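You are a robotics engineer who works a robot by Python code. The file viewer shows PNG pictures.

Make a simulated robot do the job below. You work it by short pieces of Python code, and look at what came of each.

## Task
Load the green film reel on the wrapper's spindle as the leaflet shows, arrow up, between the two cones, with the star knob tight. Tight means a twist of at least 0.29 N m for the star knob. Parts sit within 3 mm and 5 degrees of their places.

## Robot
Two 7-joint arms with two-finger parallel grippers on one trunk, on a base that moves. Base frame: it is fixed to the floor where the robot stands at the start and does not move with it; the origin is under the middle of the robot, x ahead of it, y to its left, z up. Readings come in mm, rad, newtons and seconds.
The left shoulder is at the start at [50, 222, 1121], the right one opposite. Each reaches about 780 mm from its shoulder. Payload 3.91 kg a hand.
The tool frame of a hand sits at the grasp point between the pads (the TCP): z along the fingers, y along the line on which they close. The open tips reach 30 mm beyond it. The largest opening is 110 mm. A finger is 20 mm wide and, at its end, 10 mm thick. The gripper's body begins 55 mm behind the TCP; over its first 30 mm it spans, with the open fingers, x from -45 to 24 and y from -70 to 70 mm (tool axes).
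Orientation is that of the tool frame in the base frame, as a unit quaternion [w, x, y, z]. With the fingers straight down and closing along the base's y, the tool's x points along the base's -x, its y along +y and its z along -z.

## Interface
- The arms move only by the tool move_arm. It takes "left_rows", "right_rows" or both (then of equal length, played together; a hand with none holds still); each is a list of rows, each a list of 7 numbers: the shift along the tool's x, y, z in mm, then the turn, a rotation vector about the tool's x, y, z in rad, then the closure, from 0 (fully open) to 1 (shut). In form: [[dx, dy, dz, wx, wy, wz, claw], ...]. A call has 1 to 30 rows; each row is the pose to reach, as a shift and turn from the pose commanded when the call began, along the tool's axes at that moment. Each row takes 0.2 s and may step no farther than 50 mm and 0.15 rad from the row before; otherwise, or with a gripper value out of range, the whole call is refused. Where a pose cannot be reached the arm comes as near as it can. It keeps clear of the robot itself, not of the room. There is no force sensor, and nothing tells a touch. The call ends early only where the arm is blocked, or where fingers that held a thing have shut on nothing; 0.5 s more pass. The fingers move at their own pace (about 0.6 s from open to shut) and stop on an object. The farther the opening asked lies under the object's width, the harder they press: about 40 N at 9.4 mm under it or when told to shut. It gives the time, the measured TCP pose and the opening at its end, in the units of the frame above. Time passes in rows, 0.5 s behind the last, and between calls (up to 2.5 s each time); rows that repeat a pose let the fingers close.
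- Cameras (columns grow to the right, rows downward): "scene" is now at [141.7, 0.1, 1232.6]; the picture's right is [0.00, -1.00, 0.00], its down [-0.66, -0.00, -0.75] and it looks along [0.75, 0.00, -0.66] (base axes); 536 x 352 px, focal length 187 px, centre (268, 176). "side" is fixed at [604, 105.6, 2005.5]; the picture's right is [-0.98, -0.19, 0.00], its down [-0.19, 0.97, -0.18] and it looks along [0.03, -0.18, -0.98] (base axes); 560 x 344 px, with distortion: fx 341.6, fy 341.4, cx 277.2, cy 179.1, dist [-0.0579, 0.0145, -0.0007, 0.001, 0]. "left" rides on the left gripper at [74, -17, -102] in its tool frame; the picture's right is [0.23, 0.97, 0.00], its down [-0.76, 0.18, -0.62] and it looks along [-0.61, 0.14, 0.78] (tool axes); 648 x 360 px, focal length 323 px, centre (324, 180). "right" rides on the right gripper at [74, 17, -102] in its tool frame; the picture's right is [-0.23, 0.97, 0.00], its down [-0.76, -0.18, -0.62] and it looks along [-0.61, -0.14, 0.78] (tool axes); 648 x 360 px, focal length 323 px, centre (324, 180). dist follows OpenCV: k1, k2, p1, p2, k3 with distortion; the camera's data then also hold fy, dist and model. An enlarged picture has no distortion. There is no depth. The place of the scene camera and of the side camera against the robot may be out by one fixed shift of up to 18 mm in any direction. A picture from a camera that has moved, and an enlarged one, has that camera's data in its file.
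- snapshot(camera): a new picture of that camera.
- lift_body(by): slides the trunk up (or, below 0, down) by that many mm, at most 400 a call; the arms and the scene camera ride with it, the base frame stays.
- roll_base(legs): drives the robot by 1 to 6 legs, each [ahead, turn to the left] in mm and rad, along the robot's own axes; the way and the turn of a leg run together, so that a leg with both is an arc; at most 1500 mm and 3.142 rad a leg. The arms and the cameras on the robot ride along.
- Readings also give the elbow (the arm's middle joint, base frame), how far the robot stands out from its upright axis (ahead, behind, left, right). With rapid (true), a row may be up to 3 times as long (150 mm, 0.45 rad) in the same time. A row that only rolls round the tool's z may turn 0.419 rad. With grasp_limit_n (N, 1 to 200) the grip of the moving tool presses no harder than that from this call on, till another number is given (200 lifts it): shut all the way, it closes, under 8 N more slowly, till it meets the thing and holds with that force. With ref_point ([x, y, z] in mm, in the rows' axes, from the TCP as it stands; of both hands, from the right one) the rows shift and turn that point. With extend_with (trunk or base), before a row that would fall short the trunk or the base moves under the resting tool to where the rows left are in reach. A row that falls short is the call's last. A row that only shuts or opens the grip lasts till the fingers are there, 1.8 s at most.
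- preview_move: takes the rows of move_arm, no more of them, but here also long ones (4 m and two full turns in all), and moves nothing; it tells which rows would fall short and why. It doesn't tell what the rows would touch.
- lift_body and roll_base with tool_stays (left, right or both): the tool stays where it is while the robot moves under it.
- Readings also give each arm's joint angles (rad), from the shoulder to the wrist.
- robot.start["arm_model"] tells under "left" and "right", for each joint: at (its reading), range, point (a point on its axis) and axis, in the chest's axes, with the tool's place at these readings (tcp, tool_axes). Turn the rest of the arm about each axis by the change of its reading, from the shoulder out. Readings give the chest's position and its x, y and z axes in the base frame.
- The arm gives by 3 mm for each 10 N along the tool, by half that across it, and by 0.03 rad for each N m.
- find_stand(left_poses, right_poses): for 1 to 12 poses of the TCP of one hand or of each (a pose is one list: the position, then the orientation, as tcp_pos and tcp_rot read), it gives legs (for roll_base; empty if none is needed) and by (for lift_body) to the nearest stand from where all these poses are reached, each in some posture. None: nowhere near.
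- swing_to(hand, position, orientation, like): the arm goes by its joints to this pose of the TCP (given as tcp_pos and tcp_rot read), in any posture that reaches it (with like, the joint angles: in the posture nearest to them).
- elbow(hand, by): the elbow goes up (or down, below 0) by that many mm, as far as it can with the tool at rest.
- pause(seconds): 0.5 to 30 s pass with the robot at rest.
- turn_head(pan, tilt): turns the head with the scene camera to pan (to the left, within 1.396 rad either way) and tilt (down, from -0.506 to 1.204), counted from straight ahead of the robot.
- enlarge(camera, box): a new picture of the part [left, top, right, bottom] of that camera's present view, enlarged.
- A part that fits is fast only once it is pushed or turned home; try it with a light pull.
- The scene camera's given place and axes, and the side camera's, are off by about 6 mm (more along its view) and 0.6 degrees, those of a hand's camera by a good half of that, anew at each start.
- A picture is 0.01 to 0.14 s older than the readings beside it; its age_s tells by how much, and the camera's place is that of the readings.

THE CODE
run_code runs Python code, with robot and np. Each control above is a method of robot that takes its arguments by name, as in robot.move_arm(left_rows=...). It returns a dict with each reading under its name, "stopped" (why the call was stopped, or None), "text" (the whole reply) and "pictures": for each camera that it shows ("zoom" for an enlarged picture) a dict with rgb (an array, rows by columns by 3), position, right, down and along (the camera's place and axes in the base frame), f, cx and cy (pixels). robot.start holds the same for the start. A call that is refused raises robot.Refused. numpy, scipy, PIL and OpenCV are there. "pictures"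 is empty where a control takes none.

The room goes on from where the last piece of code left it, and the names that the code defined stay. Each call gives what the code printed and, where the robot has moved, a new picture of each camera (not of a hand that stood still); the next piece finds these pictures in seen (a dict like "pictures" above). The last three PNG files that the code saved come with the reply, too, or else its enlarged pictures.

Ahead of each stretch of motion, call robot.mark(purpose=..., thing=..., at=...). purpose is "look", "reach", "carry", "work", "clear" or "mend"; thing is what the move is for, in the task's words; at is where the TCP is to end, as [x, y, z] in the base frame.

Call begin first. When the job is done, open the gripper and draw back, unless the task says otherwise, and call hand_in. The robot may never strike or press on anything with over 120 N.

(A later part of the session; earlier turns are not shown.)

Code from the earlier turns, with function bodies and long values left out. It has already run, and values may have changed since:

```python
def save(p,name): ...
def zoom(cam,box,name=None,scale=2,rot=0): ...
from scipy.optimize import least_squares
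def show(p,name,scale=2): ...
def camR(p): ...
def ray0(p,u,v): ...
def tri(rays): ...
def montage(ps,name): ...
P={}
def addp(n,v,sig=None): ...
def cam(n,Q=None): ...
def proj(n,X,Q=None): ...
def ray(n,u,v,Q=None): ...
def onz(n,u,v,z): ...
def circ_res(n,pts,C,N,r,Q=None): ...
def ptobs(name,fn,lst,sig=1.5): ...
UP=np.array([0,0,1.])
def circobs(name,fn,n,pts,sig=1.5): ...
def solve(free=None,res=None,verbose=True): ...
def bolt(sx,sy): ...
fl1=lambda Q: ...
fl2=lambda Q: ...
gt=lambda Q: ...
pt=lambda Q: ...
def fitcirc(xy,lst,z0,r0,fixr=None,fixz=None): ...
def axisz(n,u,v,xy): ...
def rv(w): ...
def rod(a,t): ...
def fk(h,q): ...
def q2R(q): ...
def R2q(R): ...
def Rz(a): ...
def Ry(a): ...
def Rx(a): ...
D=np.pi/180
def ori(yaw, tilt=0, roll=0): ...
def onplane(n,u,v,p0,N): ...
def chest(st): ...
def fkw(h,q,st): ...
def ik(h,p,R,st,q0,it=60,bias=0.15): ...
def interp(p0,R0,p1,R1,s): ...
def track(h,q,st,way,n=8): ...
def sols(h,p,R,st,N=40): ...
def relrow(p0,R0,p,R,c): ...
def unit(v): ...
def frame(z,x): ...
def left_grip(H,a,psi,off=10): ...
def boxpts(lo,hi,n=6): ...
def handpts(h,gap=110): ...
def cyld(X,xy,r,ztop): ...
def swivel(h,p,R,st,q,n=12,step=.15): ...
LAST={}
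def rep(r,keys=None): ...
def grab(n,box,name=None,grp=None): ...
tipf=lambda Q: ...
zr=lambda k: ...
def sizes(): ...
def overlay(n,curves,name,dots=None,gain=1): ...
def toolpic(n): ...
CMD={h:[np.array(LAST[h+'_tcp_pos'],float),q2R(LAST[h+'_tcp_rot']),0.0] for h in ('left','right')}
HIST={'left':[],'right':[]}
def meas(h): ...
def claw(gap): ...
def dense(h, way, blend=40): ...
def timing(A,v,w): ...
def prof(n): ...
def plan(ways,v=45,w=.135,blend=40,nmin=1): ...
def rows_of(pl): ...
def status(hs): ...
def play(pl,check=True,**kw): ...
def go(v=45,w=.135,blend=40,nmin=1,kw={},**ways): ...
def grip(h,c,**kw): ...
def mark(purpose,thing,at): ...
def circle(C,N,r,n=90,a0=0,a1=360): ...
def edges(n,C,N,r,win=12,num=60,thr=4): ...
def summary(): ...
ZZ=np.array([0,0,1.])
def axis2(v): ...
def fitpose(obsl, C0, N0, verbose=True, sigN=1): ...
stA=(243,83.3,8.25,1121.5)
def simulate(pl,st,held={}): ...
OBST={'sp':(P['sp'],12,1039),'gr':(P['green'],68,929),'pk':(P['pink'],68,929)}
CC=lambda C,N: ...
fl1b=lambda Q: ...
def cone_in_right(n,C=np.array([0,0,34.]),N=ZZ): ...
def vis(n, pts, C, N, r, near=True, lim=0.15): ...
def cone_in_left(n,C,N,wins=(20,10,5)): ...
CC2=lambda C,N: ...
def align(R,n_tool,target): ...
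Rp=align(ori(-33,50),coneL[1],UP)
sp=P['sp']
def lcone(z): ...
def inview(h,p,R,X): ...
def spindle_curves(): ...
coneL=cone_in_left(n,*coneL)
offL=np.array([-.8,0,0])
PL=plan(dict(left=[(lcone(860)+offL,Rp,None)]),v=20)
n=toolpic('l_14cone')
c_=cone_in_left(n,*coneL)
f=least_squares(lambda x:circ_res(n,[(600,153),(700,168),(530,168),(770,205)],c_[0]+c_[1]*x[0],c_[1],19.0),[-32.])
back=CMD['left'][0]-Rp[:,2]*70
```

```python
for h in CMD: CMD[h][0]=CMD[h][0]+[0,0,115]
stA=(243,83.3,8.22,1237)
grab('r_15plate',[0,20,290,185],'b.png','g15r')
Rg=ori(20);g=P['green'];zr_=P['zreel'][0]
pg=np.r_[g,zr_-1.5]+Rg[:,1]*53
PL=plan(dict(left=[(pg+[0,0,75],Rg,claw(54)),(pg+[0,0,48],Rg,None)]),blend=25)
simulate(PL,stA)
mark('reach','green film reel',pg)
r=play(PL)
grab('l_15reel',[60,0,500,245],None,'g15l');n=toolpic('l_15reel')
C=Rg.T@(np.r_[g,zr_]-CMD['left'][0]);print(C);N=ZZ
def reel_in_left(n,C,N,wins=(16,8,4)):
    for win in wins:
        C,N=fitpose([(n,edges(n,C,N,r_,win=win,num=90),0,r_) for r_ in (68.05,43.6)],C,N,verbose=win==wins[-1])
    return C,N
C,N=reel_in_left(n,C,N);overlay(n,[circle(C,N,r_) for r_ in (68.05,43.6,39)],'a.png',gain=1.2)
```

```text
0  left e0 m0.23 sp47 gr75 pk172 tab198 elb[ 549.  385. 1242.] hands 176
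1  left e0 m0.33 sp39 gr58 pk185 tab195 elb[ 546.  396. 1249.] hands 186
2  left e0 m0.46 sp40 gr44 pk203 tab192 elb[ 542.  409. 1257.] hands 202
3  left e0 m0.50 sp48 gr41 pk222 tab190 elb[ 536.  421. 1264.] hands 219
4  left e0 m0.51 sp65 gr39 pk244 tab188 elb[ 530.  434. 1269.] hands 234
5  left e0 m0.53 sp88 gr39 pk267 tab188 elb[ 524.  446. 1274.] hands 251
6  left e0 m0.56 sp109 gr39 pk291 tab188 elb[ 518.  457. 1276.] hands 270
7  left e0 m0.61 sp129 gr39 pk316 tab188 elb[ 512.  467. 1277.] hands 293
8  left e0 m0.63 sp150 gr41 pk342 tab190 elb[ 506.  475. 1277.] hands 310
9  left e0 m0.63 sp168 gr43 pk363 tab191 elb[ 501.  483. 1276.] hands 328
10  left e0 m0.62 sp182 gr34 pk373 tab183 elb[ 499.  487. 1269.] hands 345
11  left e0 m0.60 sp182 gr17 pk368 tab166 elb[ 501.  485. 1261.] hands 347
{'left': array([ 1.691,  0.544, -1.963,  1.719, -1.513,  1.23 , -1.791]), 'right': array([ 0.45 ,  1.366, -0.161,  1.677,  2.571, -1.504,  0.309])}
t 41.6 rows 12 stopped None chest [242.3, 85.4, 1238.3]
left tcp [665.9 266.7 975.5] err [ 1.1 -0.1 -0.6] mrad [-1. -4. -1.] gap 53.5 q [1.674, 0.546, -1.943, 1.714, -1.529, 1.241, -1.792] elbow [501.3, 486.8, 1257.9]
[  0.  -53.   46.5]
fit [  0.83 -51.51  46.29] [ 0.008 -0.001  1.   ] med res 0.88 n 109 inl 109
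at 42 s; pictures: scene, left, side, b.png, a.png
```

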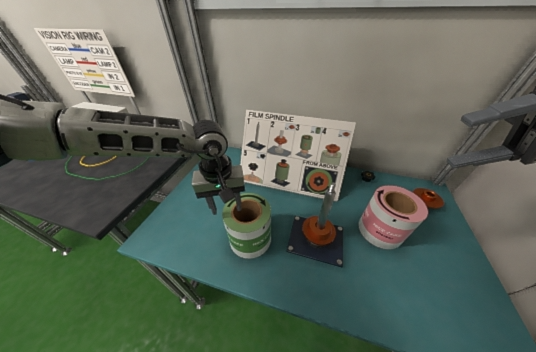

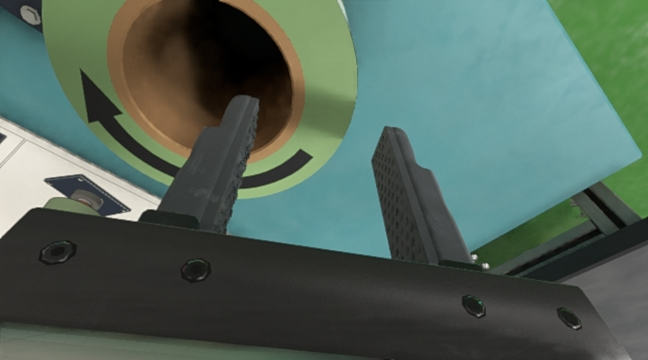

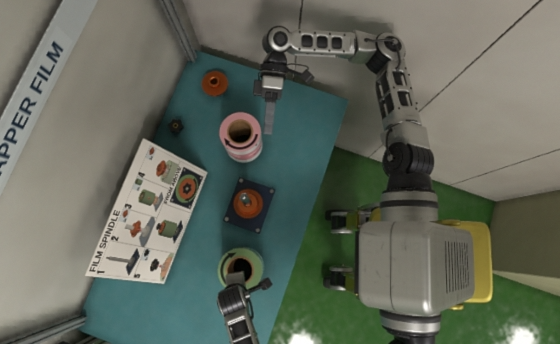

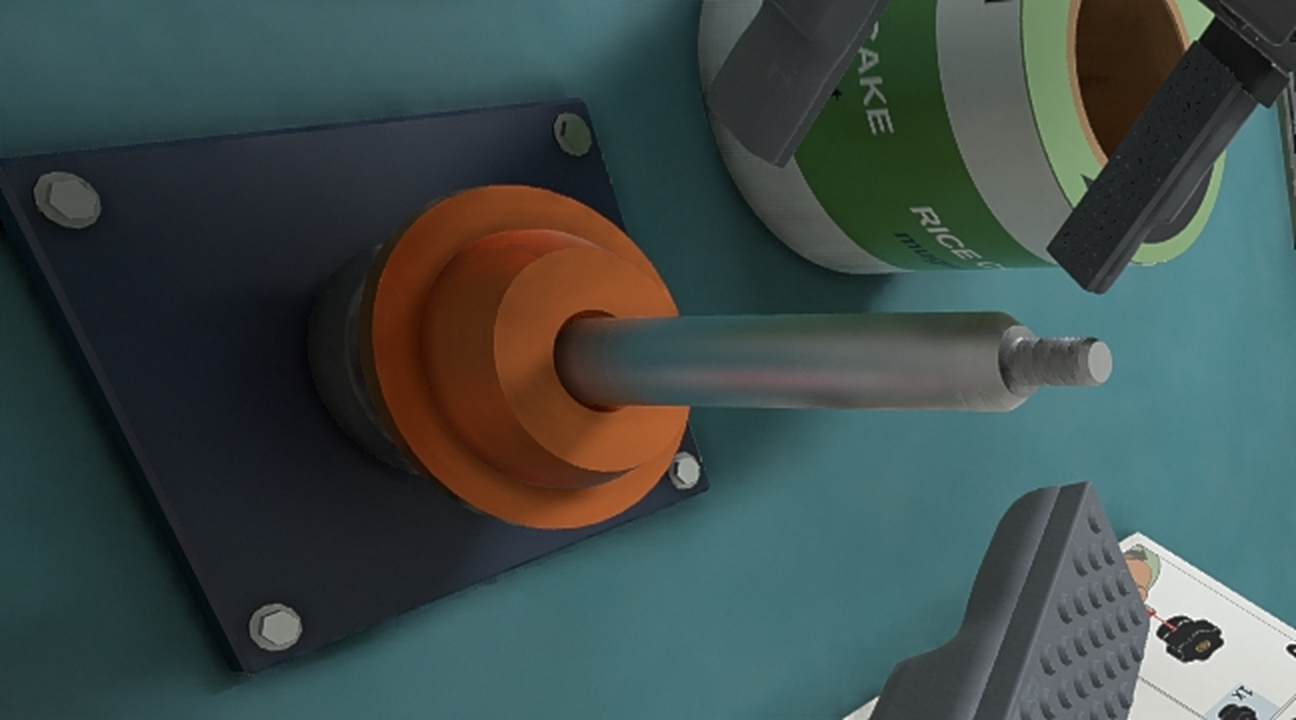

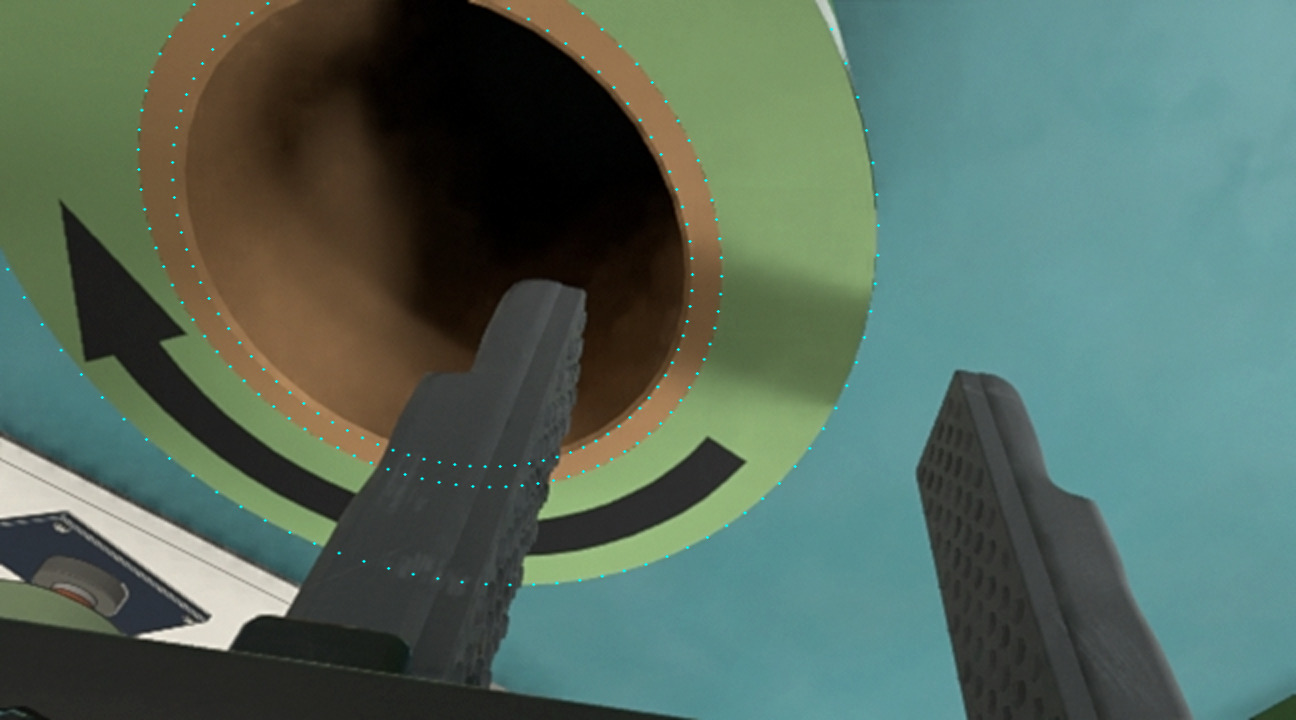

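```python
for i,(s,uv) in enumerate([((-1,-1),(72,199)),((-1,1),(578,133)),((1,-1),(279,628)),((1,1),(688,470))]): ptobs('b15%d'%i,bolt(*s),[('r_15plate',*uv)])
ptobs('tip15',tipf,[('r_15plate',1099,361)],2)
pg=CMD['left'][0]+Rg@(C-[0,-52.3,-1.5])
r=go(left=[(pg,None,None)],v=24)
r=play({'left':[(pg,Rg,1.0)]*4},check=False)
grab('l_16reel',[0,0,500,278],None,'g16l');n=toolpic('l_16reel');reel0=reel_in_left(n,np.array([0,-52.3,-1.5]),ZZ)
mark('carry','green film reel',np.r_[sp,990]+Rg[:,1]*52.3)
r=go(left=[(pg+[0,0,22],None,None)],v=10)
grab('l_17reel',[0,0,500,278],None,'g17l');n=toolpic('l_17reel');reelL=reel_in_left(n,*reel0,wins=(24,16,8,4))
overlay(n,[circle(*reelL,r_) for r_ in (68.05,43.6)],'a.png',gain=1.2)
grab('sc_17reel',[180,165,320,265],'b.png','g17sc')
```

```text
t 42.7 rows 4 stopped None chest [242.4, 85.3, 1238.3]
left tcp [665.3 266.4 927.4] err [ 1.6 -0.8 -0.9] mrad [-3. -5. -1.] gap 53.5 q [1.578, 0.52, -1.981, 1.662, -1.607, 1.162, -1.789] elbow [509.3, 481.2, 1232.5]
t 43.8 rows 4 stopped None chest [242.4, 85.3, 1238.3]
left tcp [665.2 266.4 927.3] err [ 1.5 -0.8 -1. ] mrad [-3. -5. -3.] gap 30.6 q [1.578, 0.52, -1.981, 1.663, -1.607, 1.162, -1.789] elbow [509.3, 481.2, 1232.5]
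fit [  0.53 -51.91  -1.58] [ 0.004 -0.001  1.   ] med res 0.53 n 109 inl 108
t 45.9 rows 4 stopped None chest [243.3, 83.7, 1238.1]
left tcp [665.8 265.5 949.8] err [ 2.1 -1.7 -0.5] mrad [ 0.  0. -5.] gap 30.6 q [1.62, 0.534, -1.955, 1.689, -1.571, 1.208, -1.792] elbow [502.7, 483.3, 1243.8]
fit [  0.49 -51.9   -1.55] [ 0.005 -0.001  1.   ] med res 0.53 n 110 inl 110
at 46 s; pictures: scene, left, side, a.png, b.png
```

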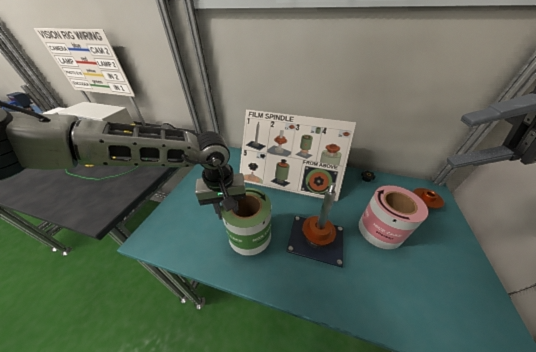

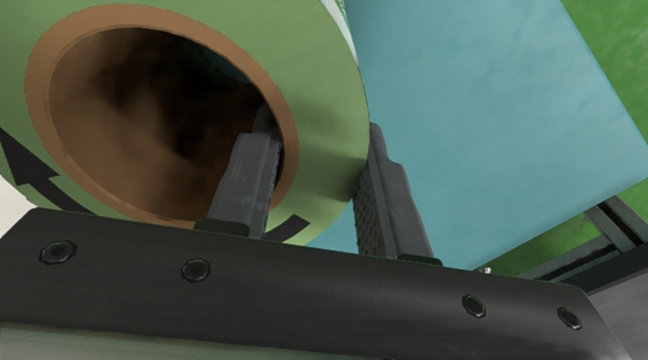

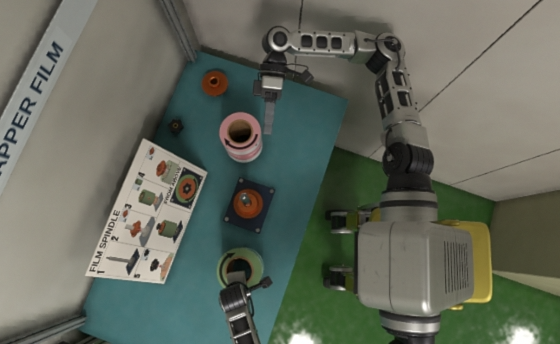

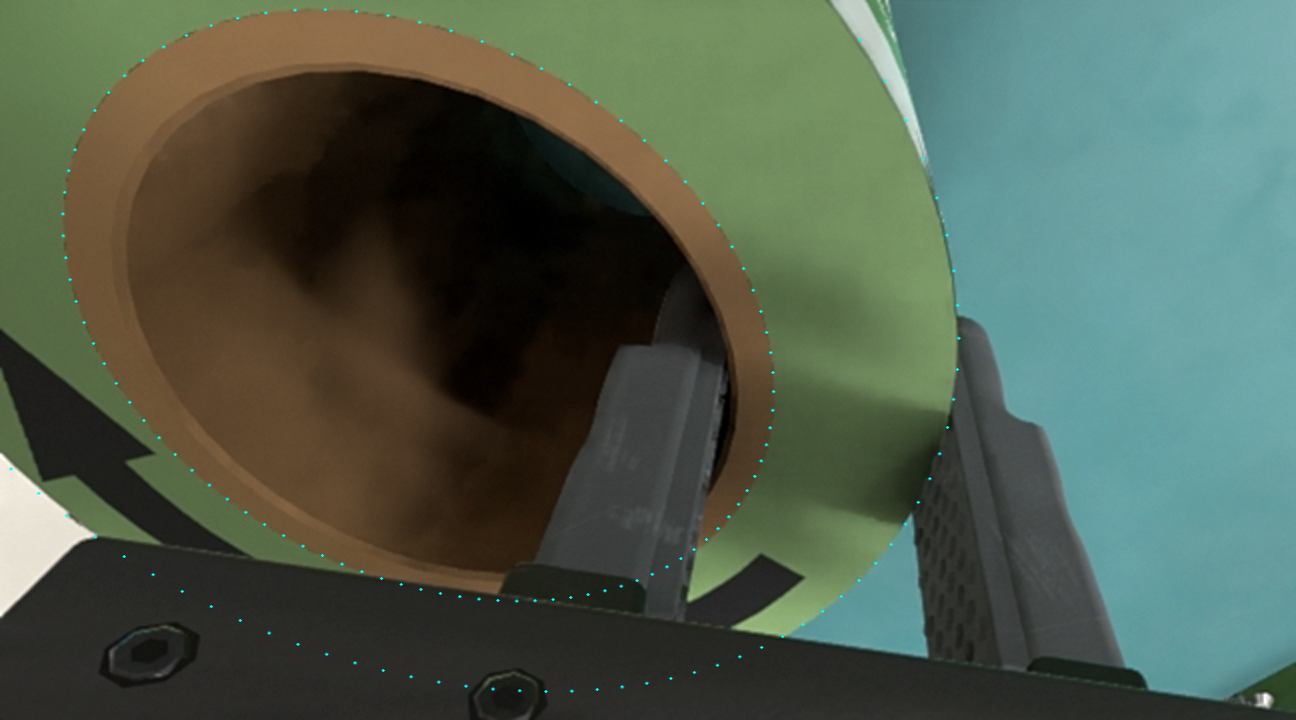

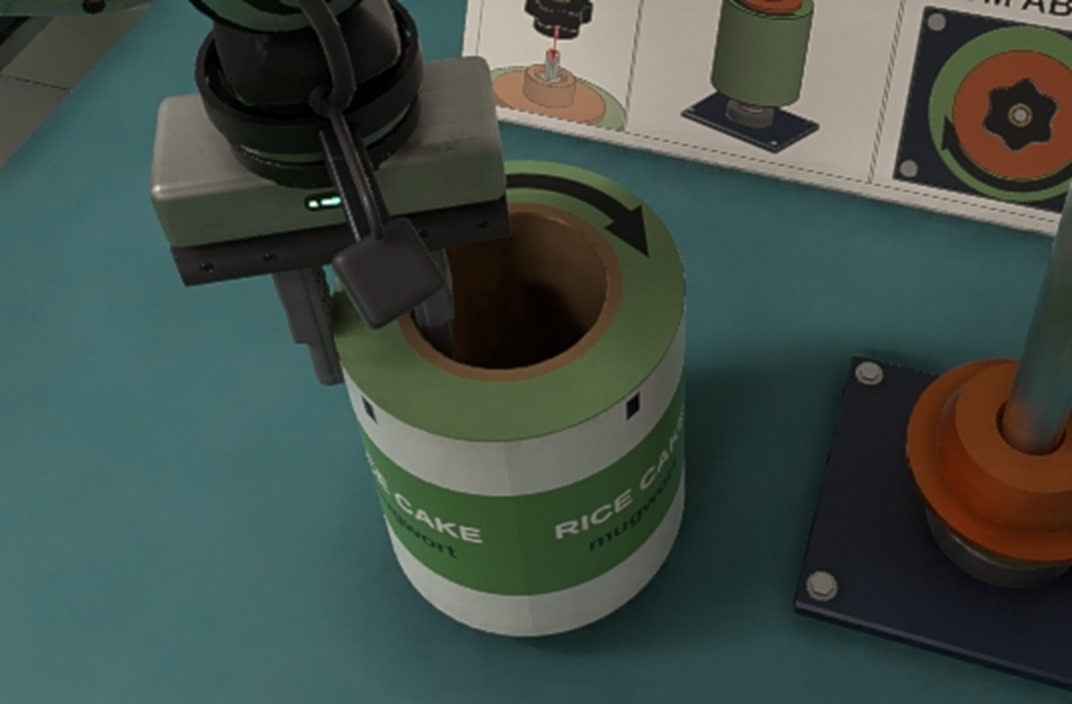

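```python
offL=np.array([-1.4,.7,0])
def lreel(ztop): return np.r_[sp,ztop]-Rg@reelL[0]+offL
REEL=np.vstack([circle(reelL[0]+[0,0,z],ZZ,r_,36) for z in (0,50,100,150) for r_ in (38,68)])
OB0=dict(OBST);OBST.pop('gr')
p0=CMD['left'][0]
PL=plan(dict(left=[(np.r_[p0[:2]+[8,-65],1222],None,None),(lreel(1222),None,None),(lreel(1027),None,None)]),v=32,blend=45)
simulate(PL,stA,{'left':REEL})
r=play(PL)
grab('l_18reel',[0,0,500,278],None,'g18l');n=toolpic('l_18reel');reelL=reel_in_left(n,*reelL,wins=(12,8,4))
ax=lambda z:reelL[0]+reelL[1]*z
overlay(n,[circle(*reelL,r_) for r_ in (68.05,43.6)]+[circle(ax(-12.5),reelL[1],4.7,20),circle(ax(17),reelL[1],12.2,40),circle(ax(100),reelL[1],12.2,40)],'a.png',gain=1.2)
Cw=CMD['left'][0]+Rg@reelL[0]-offL
cur=[circle(Cw,UP,68.05),circle(Cw-[0,0,150],UP,68.05),circle(np.r_[sp,841.3],UP,50)]+spindle_curves()
grab('sc_18reel',[250,145,410,270],None,'g18sc');overlay('sc_18reel',cur,'b.png',gain=1.3)
grab('r_18reel',[0,10,330,195],None,'g18r');overlay('r_18reel',cur,'c.png',gain=1.3)
```

```text
0  left e0 m0.62 sp136 pk306 tab34 elb[ 503.  484. 1249.] hands 346
1  left e0 m0.65 sp130 pk301 tab58 elb[ 503.  483. 1260.] hands 338
2  left e0 m0.68 sp123 pk294 tab88 elb[ 503.  480. 1275.] hands 325
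3  left e0 m0.63 sp116 pk286 tab118 elb[ 503.  476. 1289.] hands 308
4  left e0 m0.58 sp109 pk279 tab147 elb[ 503.  472. 1303.] hands 291
5  left e0 m0.53 sp101 pk274 tab177 elb[ 503.  466. 1316.] hands 275
6  left e0 m0.47 sp94 pk271 tab207 elb[ 502.  458. 1330.] hands 257
7  left e0 m0.42 sp87 pk272 tab237 elb[ 502.  450. 1343.] hands 240
8  left e0 m0.37 sp78 pk275 tab266 elb[ 502.  439. 1357.] hands 223
9  left e0 m0.33 sp63 pk266 tab288 elb[ 507.  417. 1368.] hands 199
10  left e0 m0.33 sp43 pk244 tab293 elb[ 514.  390. 1372.] hands 169
11  left e0 m0.34 sp34 pk220 tab293 elb[ 521.  362. 1373.] hands 140
12  left e0 m0.34 sp33 pk198 tab292 elb[ 525.  332. 1373.] hands 111
13  left e0 m0.32 sp27 pk172 tab284 elb[ 529.  303. 1367.] hands 87
14  left e0 m0.28 sp24 pk143 tab257 elb[ 534.  294. 1355.] hands 85
15  left e0 m0.29 sp24 pk121 tab226 elb[ 540.  297. 1342.] hands 96
16  left e0 m0.29 sp24 pk104 tab195 elb[ 545.  300. 1328.] hands 103
17  left e0 m0.30 sp24 pk95 tab165 elb[ 549.  301. 1314.] hands 113
18  left e0 m0.29 sp24 pk93 tab134 elb[ 552.  300. 1298.] hands 124
19  left e0 m0.29 sp24 pk93 tab109 elb[ 555.  299. 1286.] hands 131
20  left e0 m0.28 sp24 pk93 tab97 elb[ 556.  298. 1279.] hands 131
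{'left': array([ 1.734, -0.118, -1.872,  1.223, -1.302,  1.331, -1.653]), 'right': array([ 0.426,  1.325, -0.099,  1.677,  2.532, -1.527,  0.345])}
t 50.4 rows 21 stopped None chest [242.9, 83.5, 1235.4]
left tcp [ 692.1   50.8 1025.2] err [ 1.5 -0.3 -0.2] mrad [ 0.  0. -3.] gap 30.3 q [1.73, -0.12, -1.862, 1.211, -1.309, 1.342, -1.66] elbow [553.8, 296.5, 1273.9]
fit [  0.21 -52.04  -1.4 ] [-0.001  0.001  1.   ] med res 0.57 n 106 inl 105
at 50 s; pictures: scene, left, side, a.png, b.png, c.png
```

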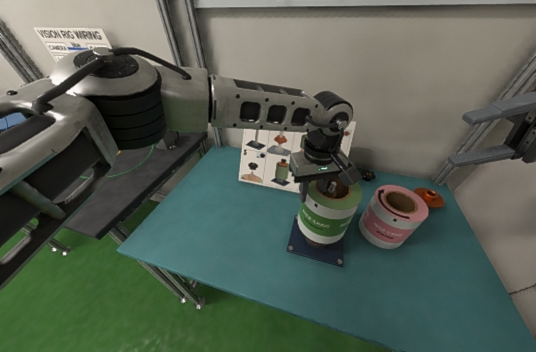

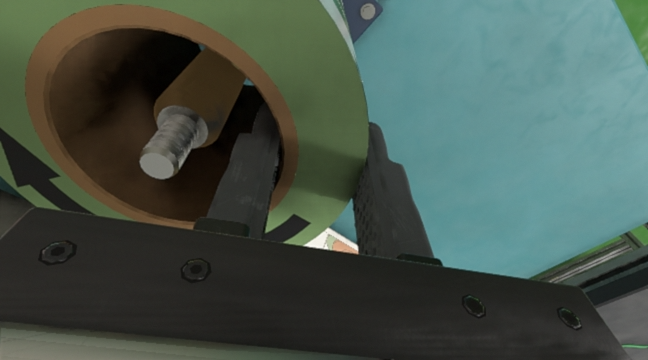

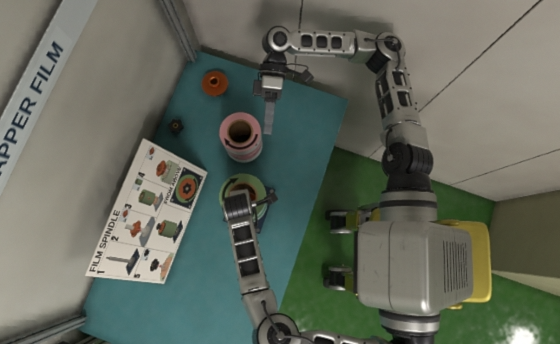

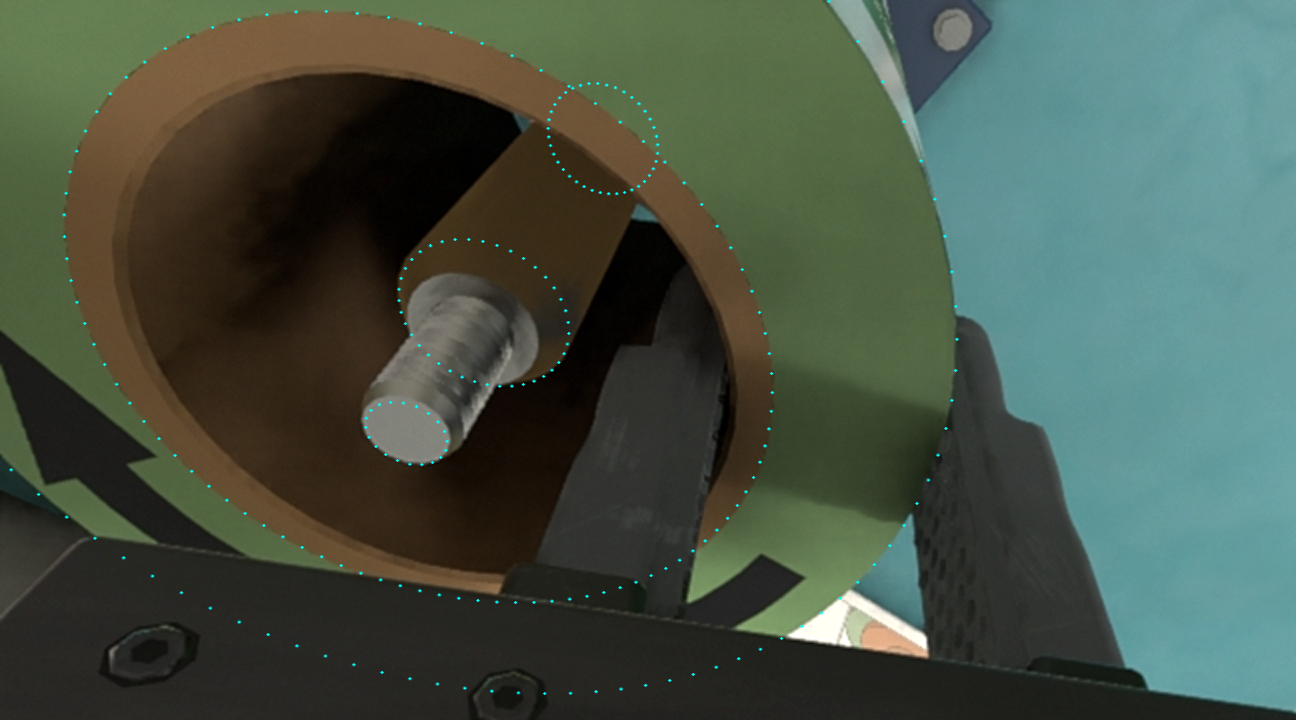

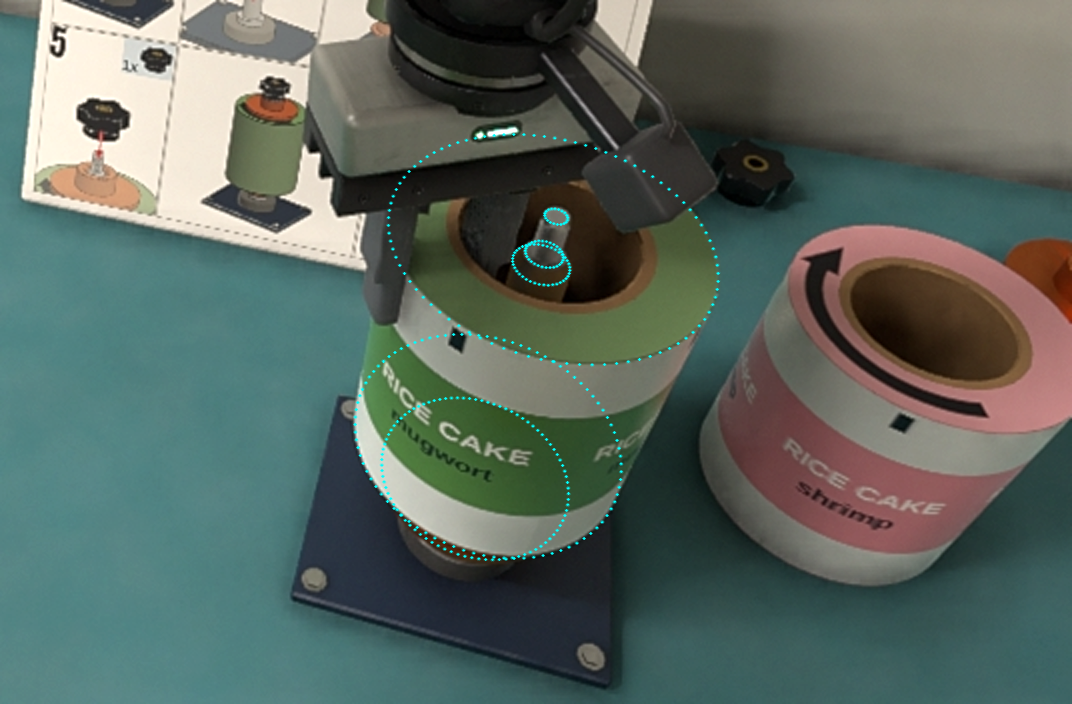

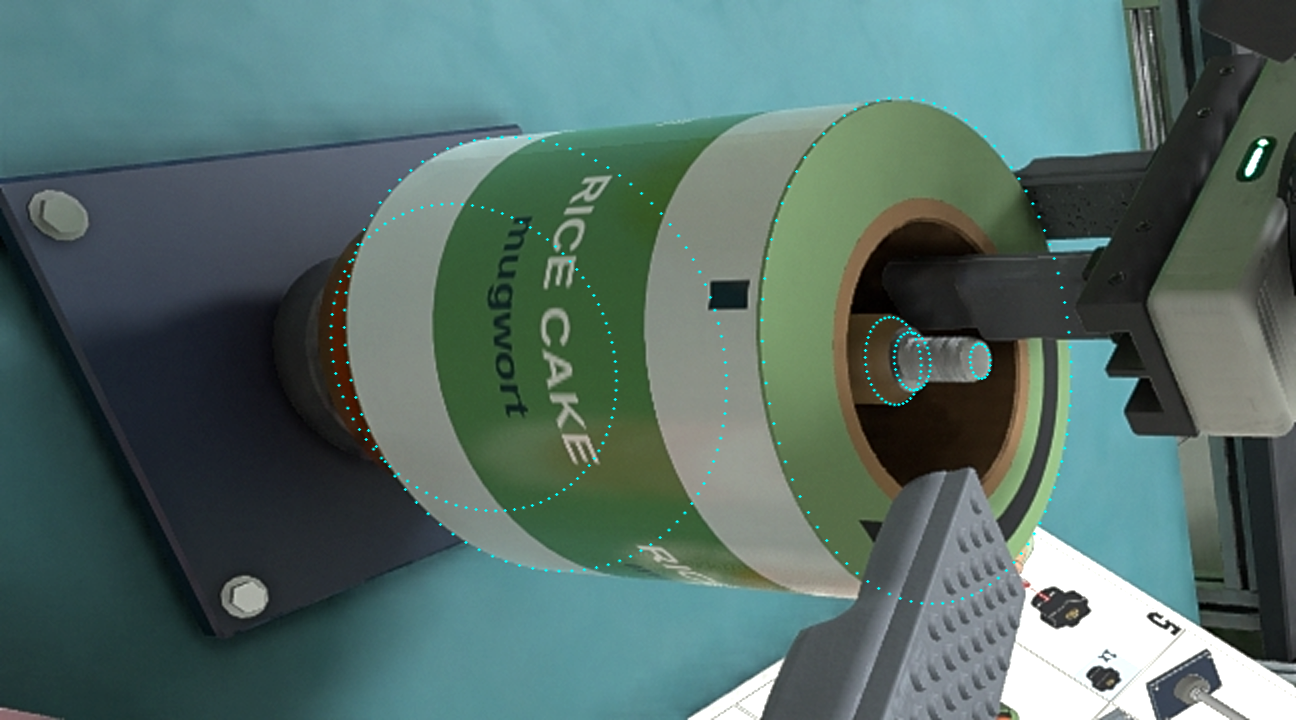

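```python
r=go(left=[(CMD['left'][0]-[0,0,36.7],None,None)],v=9)
grab('l_19reel',[0,0,500,278],None,'g19l');n=toolpic('l_19reel');rl2=reel_in_left(n,*reelL,wins=(12,8,4))
cur=[circle(np.r_[sp,991.3],UP,68.05),circle(np.r_[sp,841.3],UP,68.05)]+spindle_curves()
grab('r_19reel',[0,10,330,195],None,'g19r');overlay('r_19reel',cur,'c.png',gain=1.3)
```

```text
t 51.8 rows 6 stopped None chest [242.4, 83.7, 1235.5]
left tcp [691.9  51.2 990.8] err [1.3 0.1 2.1] mrad [-2.  2. -3.] gap 30.3 q [1.663, -0.133, -1.901, 1.194, -1.351, 1.286, -1.66] elbow [557.5, 295.0, 1258.8]
fit [  0.24 -52.02  -1.39] [0.002 0.001 1.   ] med res 0.82 n 105 inl 103
at 52 s; pictures: scene, left, side, c.png
```

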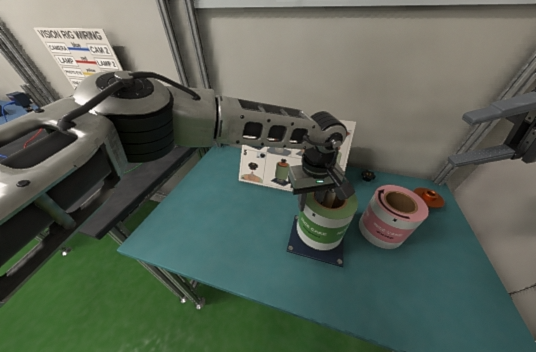

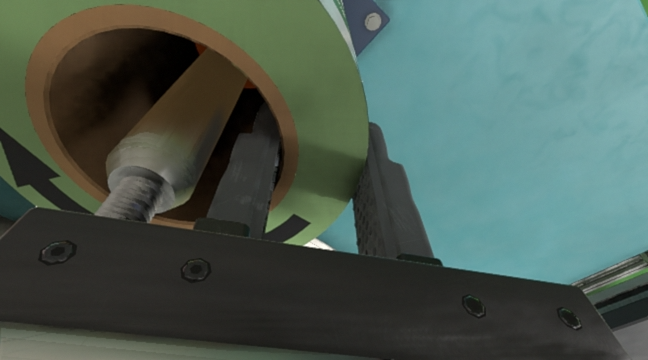

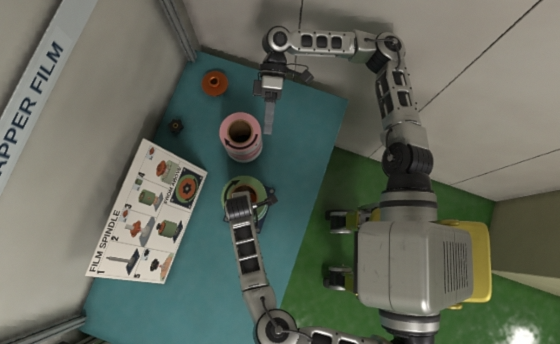

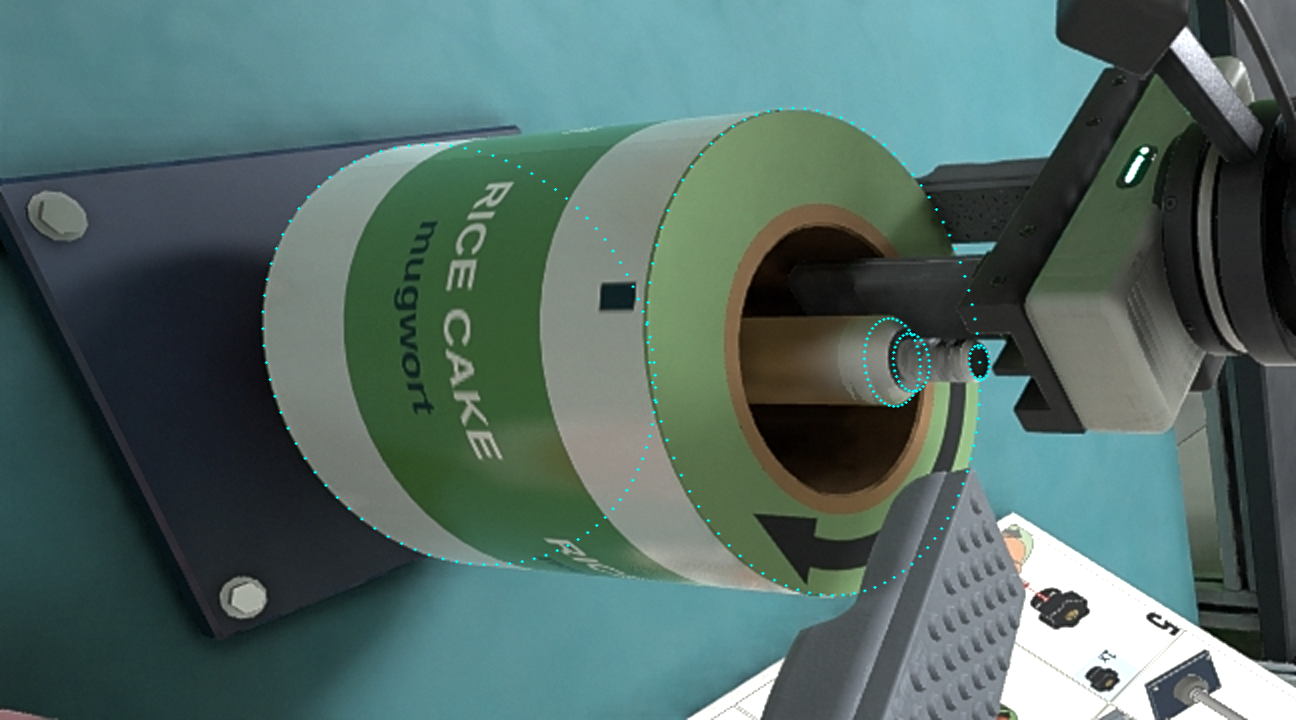

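```python
def rray(n,u,v,st):
    o,d=ray(n,u,v);R=Rz(st[2]*D);return R.T@(o-[st[0],st[1],0]),R.T@d
s0=(0,0,0);s1=(243,83.3,8.22)
for nm,a_,b_ in [('thigh end',('l_9body',978,124),('sd_wh',648,58)),('ball',('l_9body',1058,516),('sd_wh',733,578)),('battery',('l_9body',1073,388),('sd_wh',733,408)),
    ('yellow shin',('l_9body',990,138),('sd_wh',666,82)),('yellow shin lo',('l_9body',858,166),('sd_wh',503,82)),('foot',('l_9body',680,503),('sd_wh',220,540)),('hip',('l_9body',1103,565),('sd_wh',766,638))]:
    print(nm,*tri([rray(*a_,s1),rray(*b_,s0)]))
for nm,uv in [('pelvis front',(1155,260)),('column',(1222,260)),('corner',(1185,110)),('hip R',(1140,120)),('plate R',(1130,78))]:
    o,d=rray('l_9body',*uv,s1);print(nm,[(z,(o+d*(z-o[2])/d[2])[:2].round().tolist()) for z in (700,750,780,850,900,950)])
K=P['knob'];print(K,P['c2'])
for st in [(315,70,42),(335,60,35),(345,60,30),(330,50,40),(320,40,45),(350,50,25)]:
    c,R=chest(st+(1080,));s=c+R@[50,-222,0];e=(420+6+(st[1]+459)*.1412-st[0])*.99;ph=(st[2]+8.2)*D
    print(st,s.round(),'knob',round(np.linalg.norm(s[:2]-K[:2])),'c2',round(np.linalg.norm(s[:2]-P['c2'])),'sp',round(np.linalg.norm(s[:2]-sp)),'edge',round(e),'margin',round(e-30*np.cos(ph)-165*np.sin(ph)))
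for n_,uv in [('sd_all',(691,207)),('sd_all',(537,686)),('sc_all',(175,376)),('sd_1body',(233,2)),('sd_1body',(112,360))]: print(onz(n_,*uv,780))
```

```text
thigh end [  42.646 -166.317  675.123] [2.889 2.889]
ball [-41.41  115.583 665.765] [2.857 2.857]
battery [ 37.945  32.64  811.043] [0.369 0.369]
yellow shin [  37.44  -152.037  687.282] [1.291 1.291]
yellow shin lo [  99.782 -150.206  602.27 ] [2.276 2.276]
foot [180.102 162.831 396.605] [0.9 0.9]
hip [-34.918 141.497 726.475] [4.72 4.72]
pelvis front [(700, [-72.0, -71.0]), (750, [-39.0, -59.0]), (780, [-19.0, -52.0]), (850, [26.0, -35.0]), (900, [59.0, -23.0]), (950, [91.0, -11.0])]
column [(700, [-114.0, -75.0]), (750, [-78.0, -63.0]), (780, [-56.0, -55.0]), (850, [-6.0, -38.0]), (900, [30.0, -26.0]), (950, [66.0, -14.0])]
corner [(700, [-83.0, -177.0]), (750, [-49.0, -157.0]), (780, [-29.0, -144.0]), (850, [18.0, -115.0]), (900, [51.0, -95.0]), (950, [85.0, -74.0])]
hip R [(700, [-55.0, -168.0]), (750, [-24.0, -148.0]), (780, [-5.0, -136.0]), (850, [39.0, -108.0]), (900, [70.0, -88.0]), (950, [101.0, -69.0])]
plate R [(700, [-46.0, -197.0]), (750, [-16.0, -175.0]), (780, [3.0, -161.0]), (850, [45.0, -130.0]), (900, [76.0, -108.0]), (950, [106.0, -86.0])]
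[1037.127 -232.721  807.54 ] [ 931.832 -423.754]
(315, 70, 42) [ 501.  -62. 1080.] knob 563 c2 563 sp 218 edge 184 margin 38
(335, 60, 35) [ 503.  -93. 1080.] knob 552 c2 541 sp 227 edge 163 margin 28
(345, 60, 30) [ 499. -107. 1080.] knob 552 c2 536 sp 237 edge 153 margin 27
(330, 50, 40) [ 511.  -88. 1080.] knob 546 c2 538 sp 218 edge 166 margin 23
(320, 40, 45) [ 512.  -82. 1080.] knob 546 c2 541 sp 214 edge 175 margin 25
(350, 50, 25) [ 489. -130. 1080.] knob 558 c2 531 sp 257 edge 146 margin 31
[ 422.129 -465.114  780.   ]
[549.106 469.154 780.   ]
[578.386 632.519 780.   ]
[ 472.798 -100.794  780.   ]
[511.9   158.852 780.   ]
at 52 s; pictures: none, as the robot has not moved
```

```python
OBST['gr']=(sp,68,991.3)
pl0=CMD['left'][0];lpark=np.array([545,290,1130.])
mark('clear','green film reel',lpark)
r=grip('left',claw(41))
PL=plan(dict(left=[(pl0+[0,0,85],None,None),(lpark,None,None)],right=[([730,-330,1135],ori(0),None)]),blend=25)
simulate(PL,stA)
r=play(PL)
```

```text
t 53.3 rows 1 stopped None chest [242.7, 84.2, 1236.1]
left tcp [692.3  49.9 987.9] err [ 1.7 -1.2 -0.8] mrad [ 2.  2. -3.] gap 40.4 q [1.66, -0.134, -1.906, 1.19, -1.354, 1.288, -1.656] elbow [558.1, 293.3, 1256.1]
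0  left e0 m0.28 sp6 pk183 gr-17 tab194 elb[ 557.  297. 1265.] right e0 m0.29 sp196 pk218 gr188 tab363 elb[ 410. -413. 1204.] hands 135
1  left e0 m0.29 sp6 pk193 gr14 tab225 elb[ 556.  300. 1281.] right e0 m0.40 sp208 pk210 gr194 tab357 elb[ 416. -411. 1201.] hands 143
2  left e0 m0.33 sp14 pk217 gr50 tab261 elb[ 552.  311. 1301.] right e0 m0.34 sp223 pk202 gr205 tab350 elb[ 425. -408. 1199.] hands 142
3  left e0 m0.46 sp52 pk254 gr62 tab273 elb[ 546.  349. 1314.] right e0 m0.26 sp225 pk195 gr218 tab344 elb[ 434. -404. 1198.] hands 185
4  left e0 m0.58 sp90 pk290 gr76 tab280 elb[ 536.  385. 1324.] right e0 m0.18 sp226 pk190 gr223 tab339 elb[ 442. -401. 1199.] hands 235
5  left e0 m0.61 sp128 pk327 gr103 tab288 elb[ 522.  419. 1331.] right e0 m0.12 sp229 pk187 gr221 tab334 elb[ 450. -398. 1201.] hands 287
6  left e0 m0.60 sp167 pk364 gr136 tab296 elb[ 504.  453. 1336.] right e0 m0.07 sp236 pk187 gr221 tab331 elb[ 456. -395. 1203.] hands 341
7  left e0 m0.50 sp205 pk401 gr171 tab303 elb[ 481.  485. 1338.] right e0 m0.04 sp246 pk189 gr224 tab328 elb[ 462. -392. 1205.] hands 396
8  left e0 m0.40 sp241 pk439 gr207 tab311 elb[ 454.  515. 1337.] right e0 m0.02 sp258 pk191 gr230 tab326 elb[ 467. -390. 1207.] hands 442
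9  left e0 m0.33 sp270 pk469 gr237 tab317 elb[ 429.  537. 1334.] right e0 m0.01 sp270 pk181 gr237 tab325 elb[ 470. -388. 1209.] hands 479
10  left e0 m0.30 sp284 pk484 gr252 tab320 elb[ 415.  547. 1332.] right e0 m0.02 sp277 pk176 gr241 tab325 elb[ 471. -388. 1211.] hands 498
{'left': array([ 2.061,  0.859, -1.794,  2.218, -1.226,  1.507, -1.624]), 'right': array([ 1.206,  1.238, -0.787,  1.471,  1.397, -1.99 ,  0.294])}
t 56.0 rows 11 stopped None chest [241.5, 83.1, 1237.1]
left tcp [ 544.6  289.9 1129.4] err [-0.4 -0.1 -0.6] mrad [ 2.  0. -3.] gap 40.4 q [2.075, 0.852, -1.812, 2.217, -1.223, 1.494, -1.625] elbow [416.7, 546.6, 1337.2]
right tcp [ 728.9 -330.9 1136.8] err [-1.1 -0.9  1.8] mrad [-0. -0. -4.] gap 72.8 q [1.262, 1.253, -0.862, 1.47, 1.422, -1.97, 0.298] elbow [469.0, -389.7, 1215.9]
at 56 s; pictures: scene, right, left, side
```

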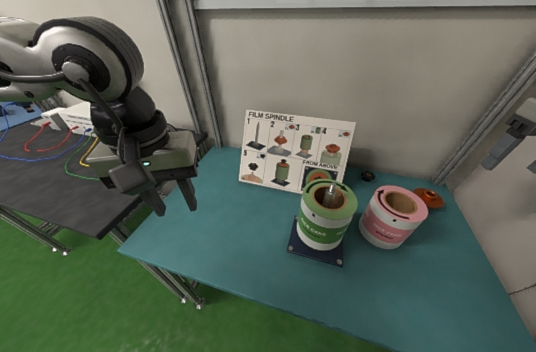

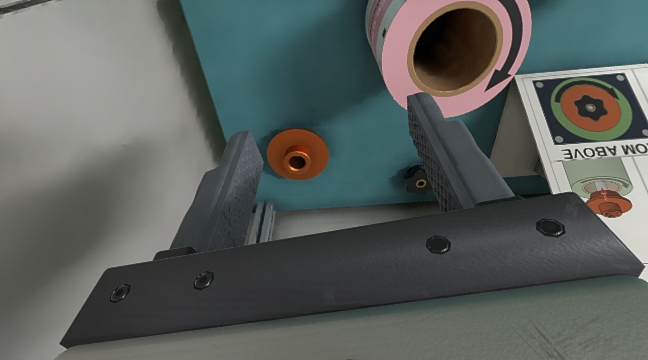

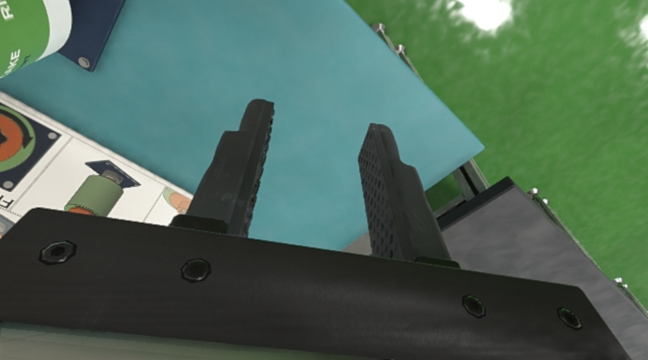

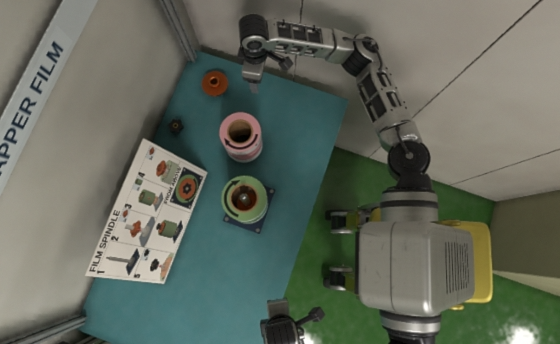

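```python
c2=P['c2']
mark('reach','upper cone',np.r_[c2,838])
r=rep(robot.lift_body(by=-125))
assert not r['stopped']
r=rep(robot.roll_base(legs=[[100,-14*D],[0,38*D]],tool_stays='right'))
```

```text
clock: 58.0
left_tcp_pos: [546.7, 289.1, 1005.0]
left_tcp_rot: [0.0, -0.172, 0.985, 0.001]
left_finger_gap: 40.4
left_joint angles: [2.08, 0.848, -1.817, 2.211, -1.22, 1.494, -1.627]
left_elbow: [414.1, 547.0, 1207.4]
right_tcp_pos: [729.4, -330.3, 1010.9]
right_tcp_rot: [0.001, 0.002, 1.0, 0.0]
right_finger_gap: 72.8
right_joint angles: [1.264, 1.253, -0.864, 1.47, 1.424, -1.969, 0.298]
right_elbow: [468.0, -387.1, 1091.8]
trunk travel left (down, up): [-354.0, 128.0]
robot x, y, heading: [242.6, 84.3, 0.145]
stands out: [470.0, 293.0, 497.0, 560.0]
chest position: [242.3, 83.7, 1112.1]
chest axes: [[0.9897, 0.1429, 0.0], [-0.1429, 0.9897, 0.0], [0.0, 0.0, 1.0]]
head pan, tilt: [0.0, 0.726]
clock: 66.9
left_tcp_pos: [616.1, 330.3, 1004.5]
left_tcp_rot: [0.001, -0.238, 0.971, 0.002]
left_finger_gap: 40.4
left_joint angles: [2.061, 0.852, -1.796, 2.215, -1.227, 1.504, -1.623]
left_elbow: [455.7, 567.1, 1205.3]
right_tcp_pos: [727.6, -332.0, 1010.8]
right_tcp_rot: [0.002, 0.001, 1.0, -0.003]
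right_finger_gap: 72.8
right_joint angles: [1.098, 1.953, -0.942, 1.951, 1.794, -1.674, 0.34]
right_elbow: [452.5, -406.6, 1166.1]
trunk travel left (down, up): [-354.0, 129.0]
robot x, y, heading: [341.9, 82.9, 0.274]
stands out: [377.0, 293.0, 497.0, 567.0]
chest position: [342.6, 86.2, 1111.2]
chest axes: [[0.9623, 0.2719, 0.0], [-0.2719, 0.9623, 0.0], [0.0, 0.0, 1.0]]
head pan, tilt: [0.0, 0.726]
stopped in leg 2: the robot was blocked (the scanner: something stands in the base's way); the commanded pose is now the measured one
at 67 s; pictures: scene, right, left, side
```

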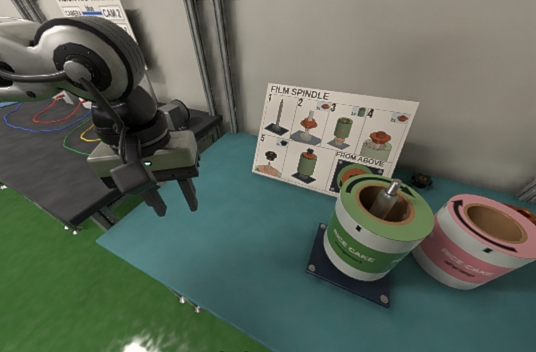

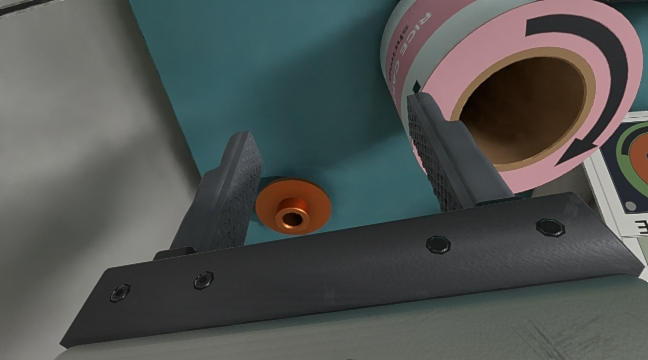

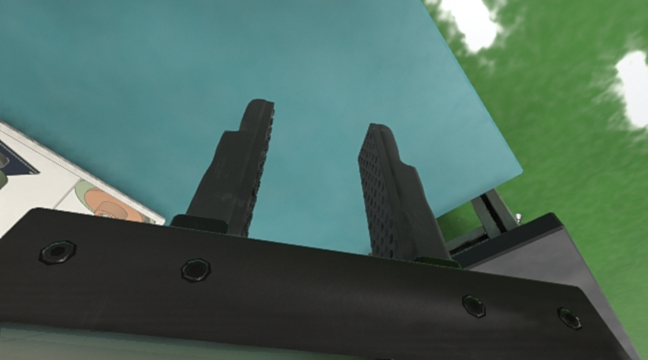

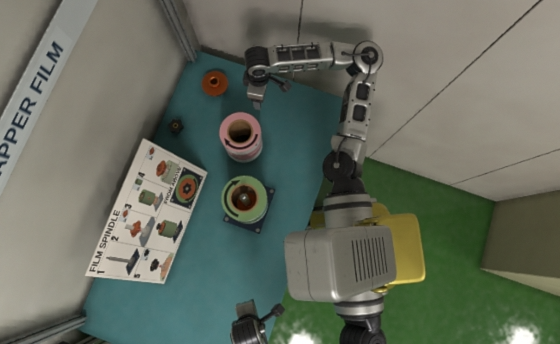

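```python
for h in ('left','right'):
    CMD[h]=[*meas(h),CMD[h][2]];HIST[h]=[]
stB=(342.5,85,15.75,1111.5)
print(fkw('right',np.array(LAST['right_joint angles']),stB)[0])
def pv(h,poses): return robot.preview_move(**{h+'_rows':[relrow(*CMD[h][:2],p,R,CMD[h][2]) for p,R in poses]})['text'][:230]
for t in (0,3,6):
    R=ori(-25,t);p=np.r_[c2,807.5]-R[:,2]*31
    print('c2',t,pv('right',[(p+[0,0,60],R),(p,R)]));track('right',np.array(LAST['right_joint angles']),stB,[('h',p+[0,0,60],R),('g',p,R)])
for t in (0,4,6,8,10,12):
    R=ori(-25,t);p=np.r_[K[:2],800]-R[:,2]*18
    print('knob',t,pv('right',[(p+[-60,0,200],R),(p+[0,0,50],R),(p,R)]))
grab('sc_20knob',[385,160,450,204],'a.png','g20sc');grab('sd_20',[190,100,450,320],'b.png')
grab('r_20c2',[200,150,380,250],None,'g20r');overlay('r_20c2',CC(np.r_[c2,804.5],-UP),'c.png')
```

```text
[ 727.36  -332.477 1010.766]
c2 0 every row is in reach
right h [ 1.24  1.1  -0.92  0.59  1.19 -1.64  0.15] err 0.0 margin 0.32 elbow [ 662. -323. 1075.] wrist [ 932. -424. 1089.]
right g [ 1.13  1.04 -0.92  0.5   1.23 -1.51  0.11] err 0.0 margin 0.38 elbow [ 666. -313. 1053.] wrist [ 932. -424. 1029.]
c2 3 every row is in reach
right h [ 1.17  1.17 -0.9   0.74  1.23 -1.6   0.22] err 0.0 margin 0.36 elbow [ 645. -339. 1071.] wrist [ 921. -419. 1088.]
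right g [ 1.04  1.12 -0.9   0.67  1.28 -1.46  0.2 ] err 0.0 margin 0.42 elbow [ 647. -331. 1050.] wrist [ 921. -419. 1028.]
c2 6 every row is in reach
right h [ 1.11  1.23 -0.91  0.86  1.28 -1.54  0.28] err 0.0 margin 0.37 elbow [ 630. -351. 1072.] wrist [ 911. -414. 1087.]
right g [ 0.99  1.19 -0.92  0.8   1.33 -1.4   0.27] err 0.0 margin 0.48 elbow [ 632. -345. 1053.] wrist [ 911. -414. 1027.]
knob 0 right hand would fall short: row 2, 3 (row 2: the arm is stretched; short by 28.0 mm and 0.0 rad; no clear posture reaches the last pose from here; it does with the base 100.0 mm ahead and 0.0 to the left; it does with the tool tu
knob 4 right hand would fall short: row 3 (row 3: the arm is stretched; short by 29.0 mm and 0.0 rad; the last pose is in reach with the trunk moved by -50.0 mm; with extend_with the robot looks for a place from which the rows are in rea
knob 6 every row is in reach
knob 8 every row is in reach
knob 10 every row is in reach
knob 12 every row is in reach
at 67 s; pictures: scene, side, a.png, b.png, c.png
```

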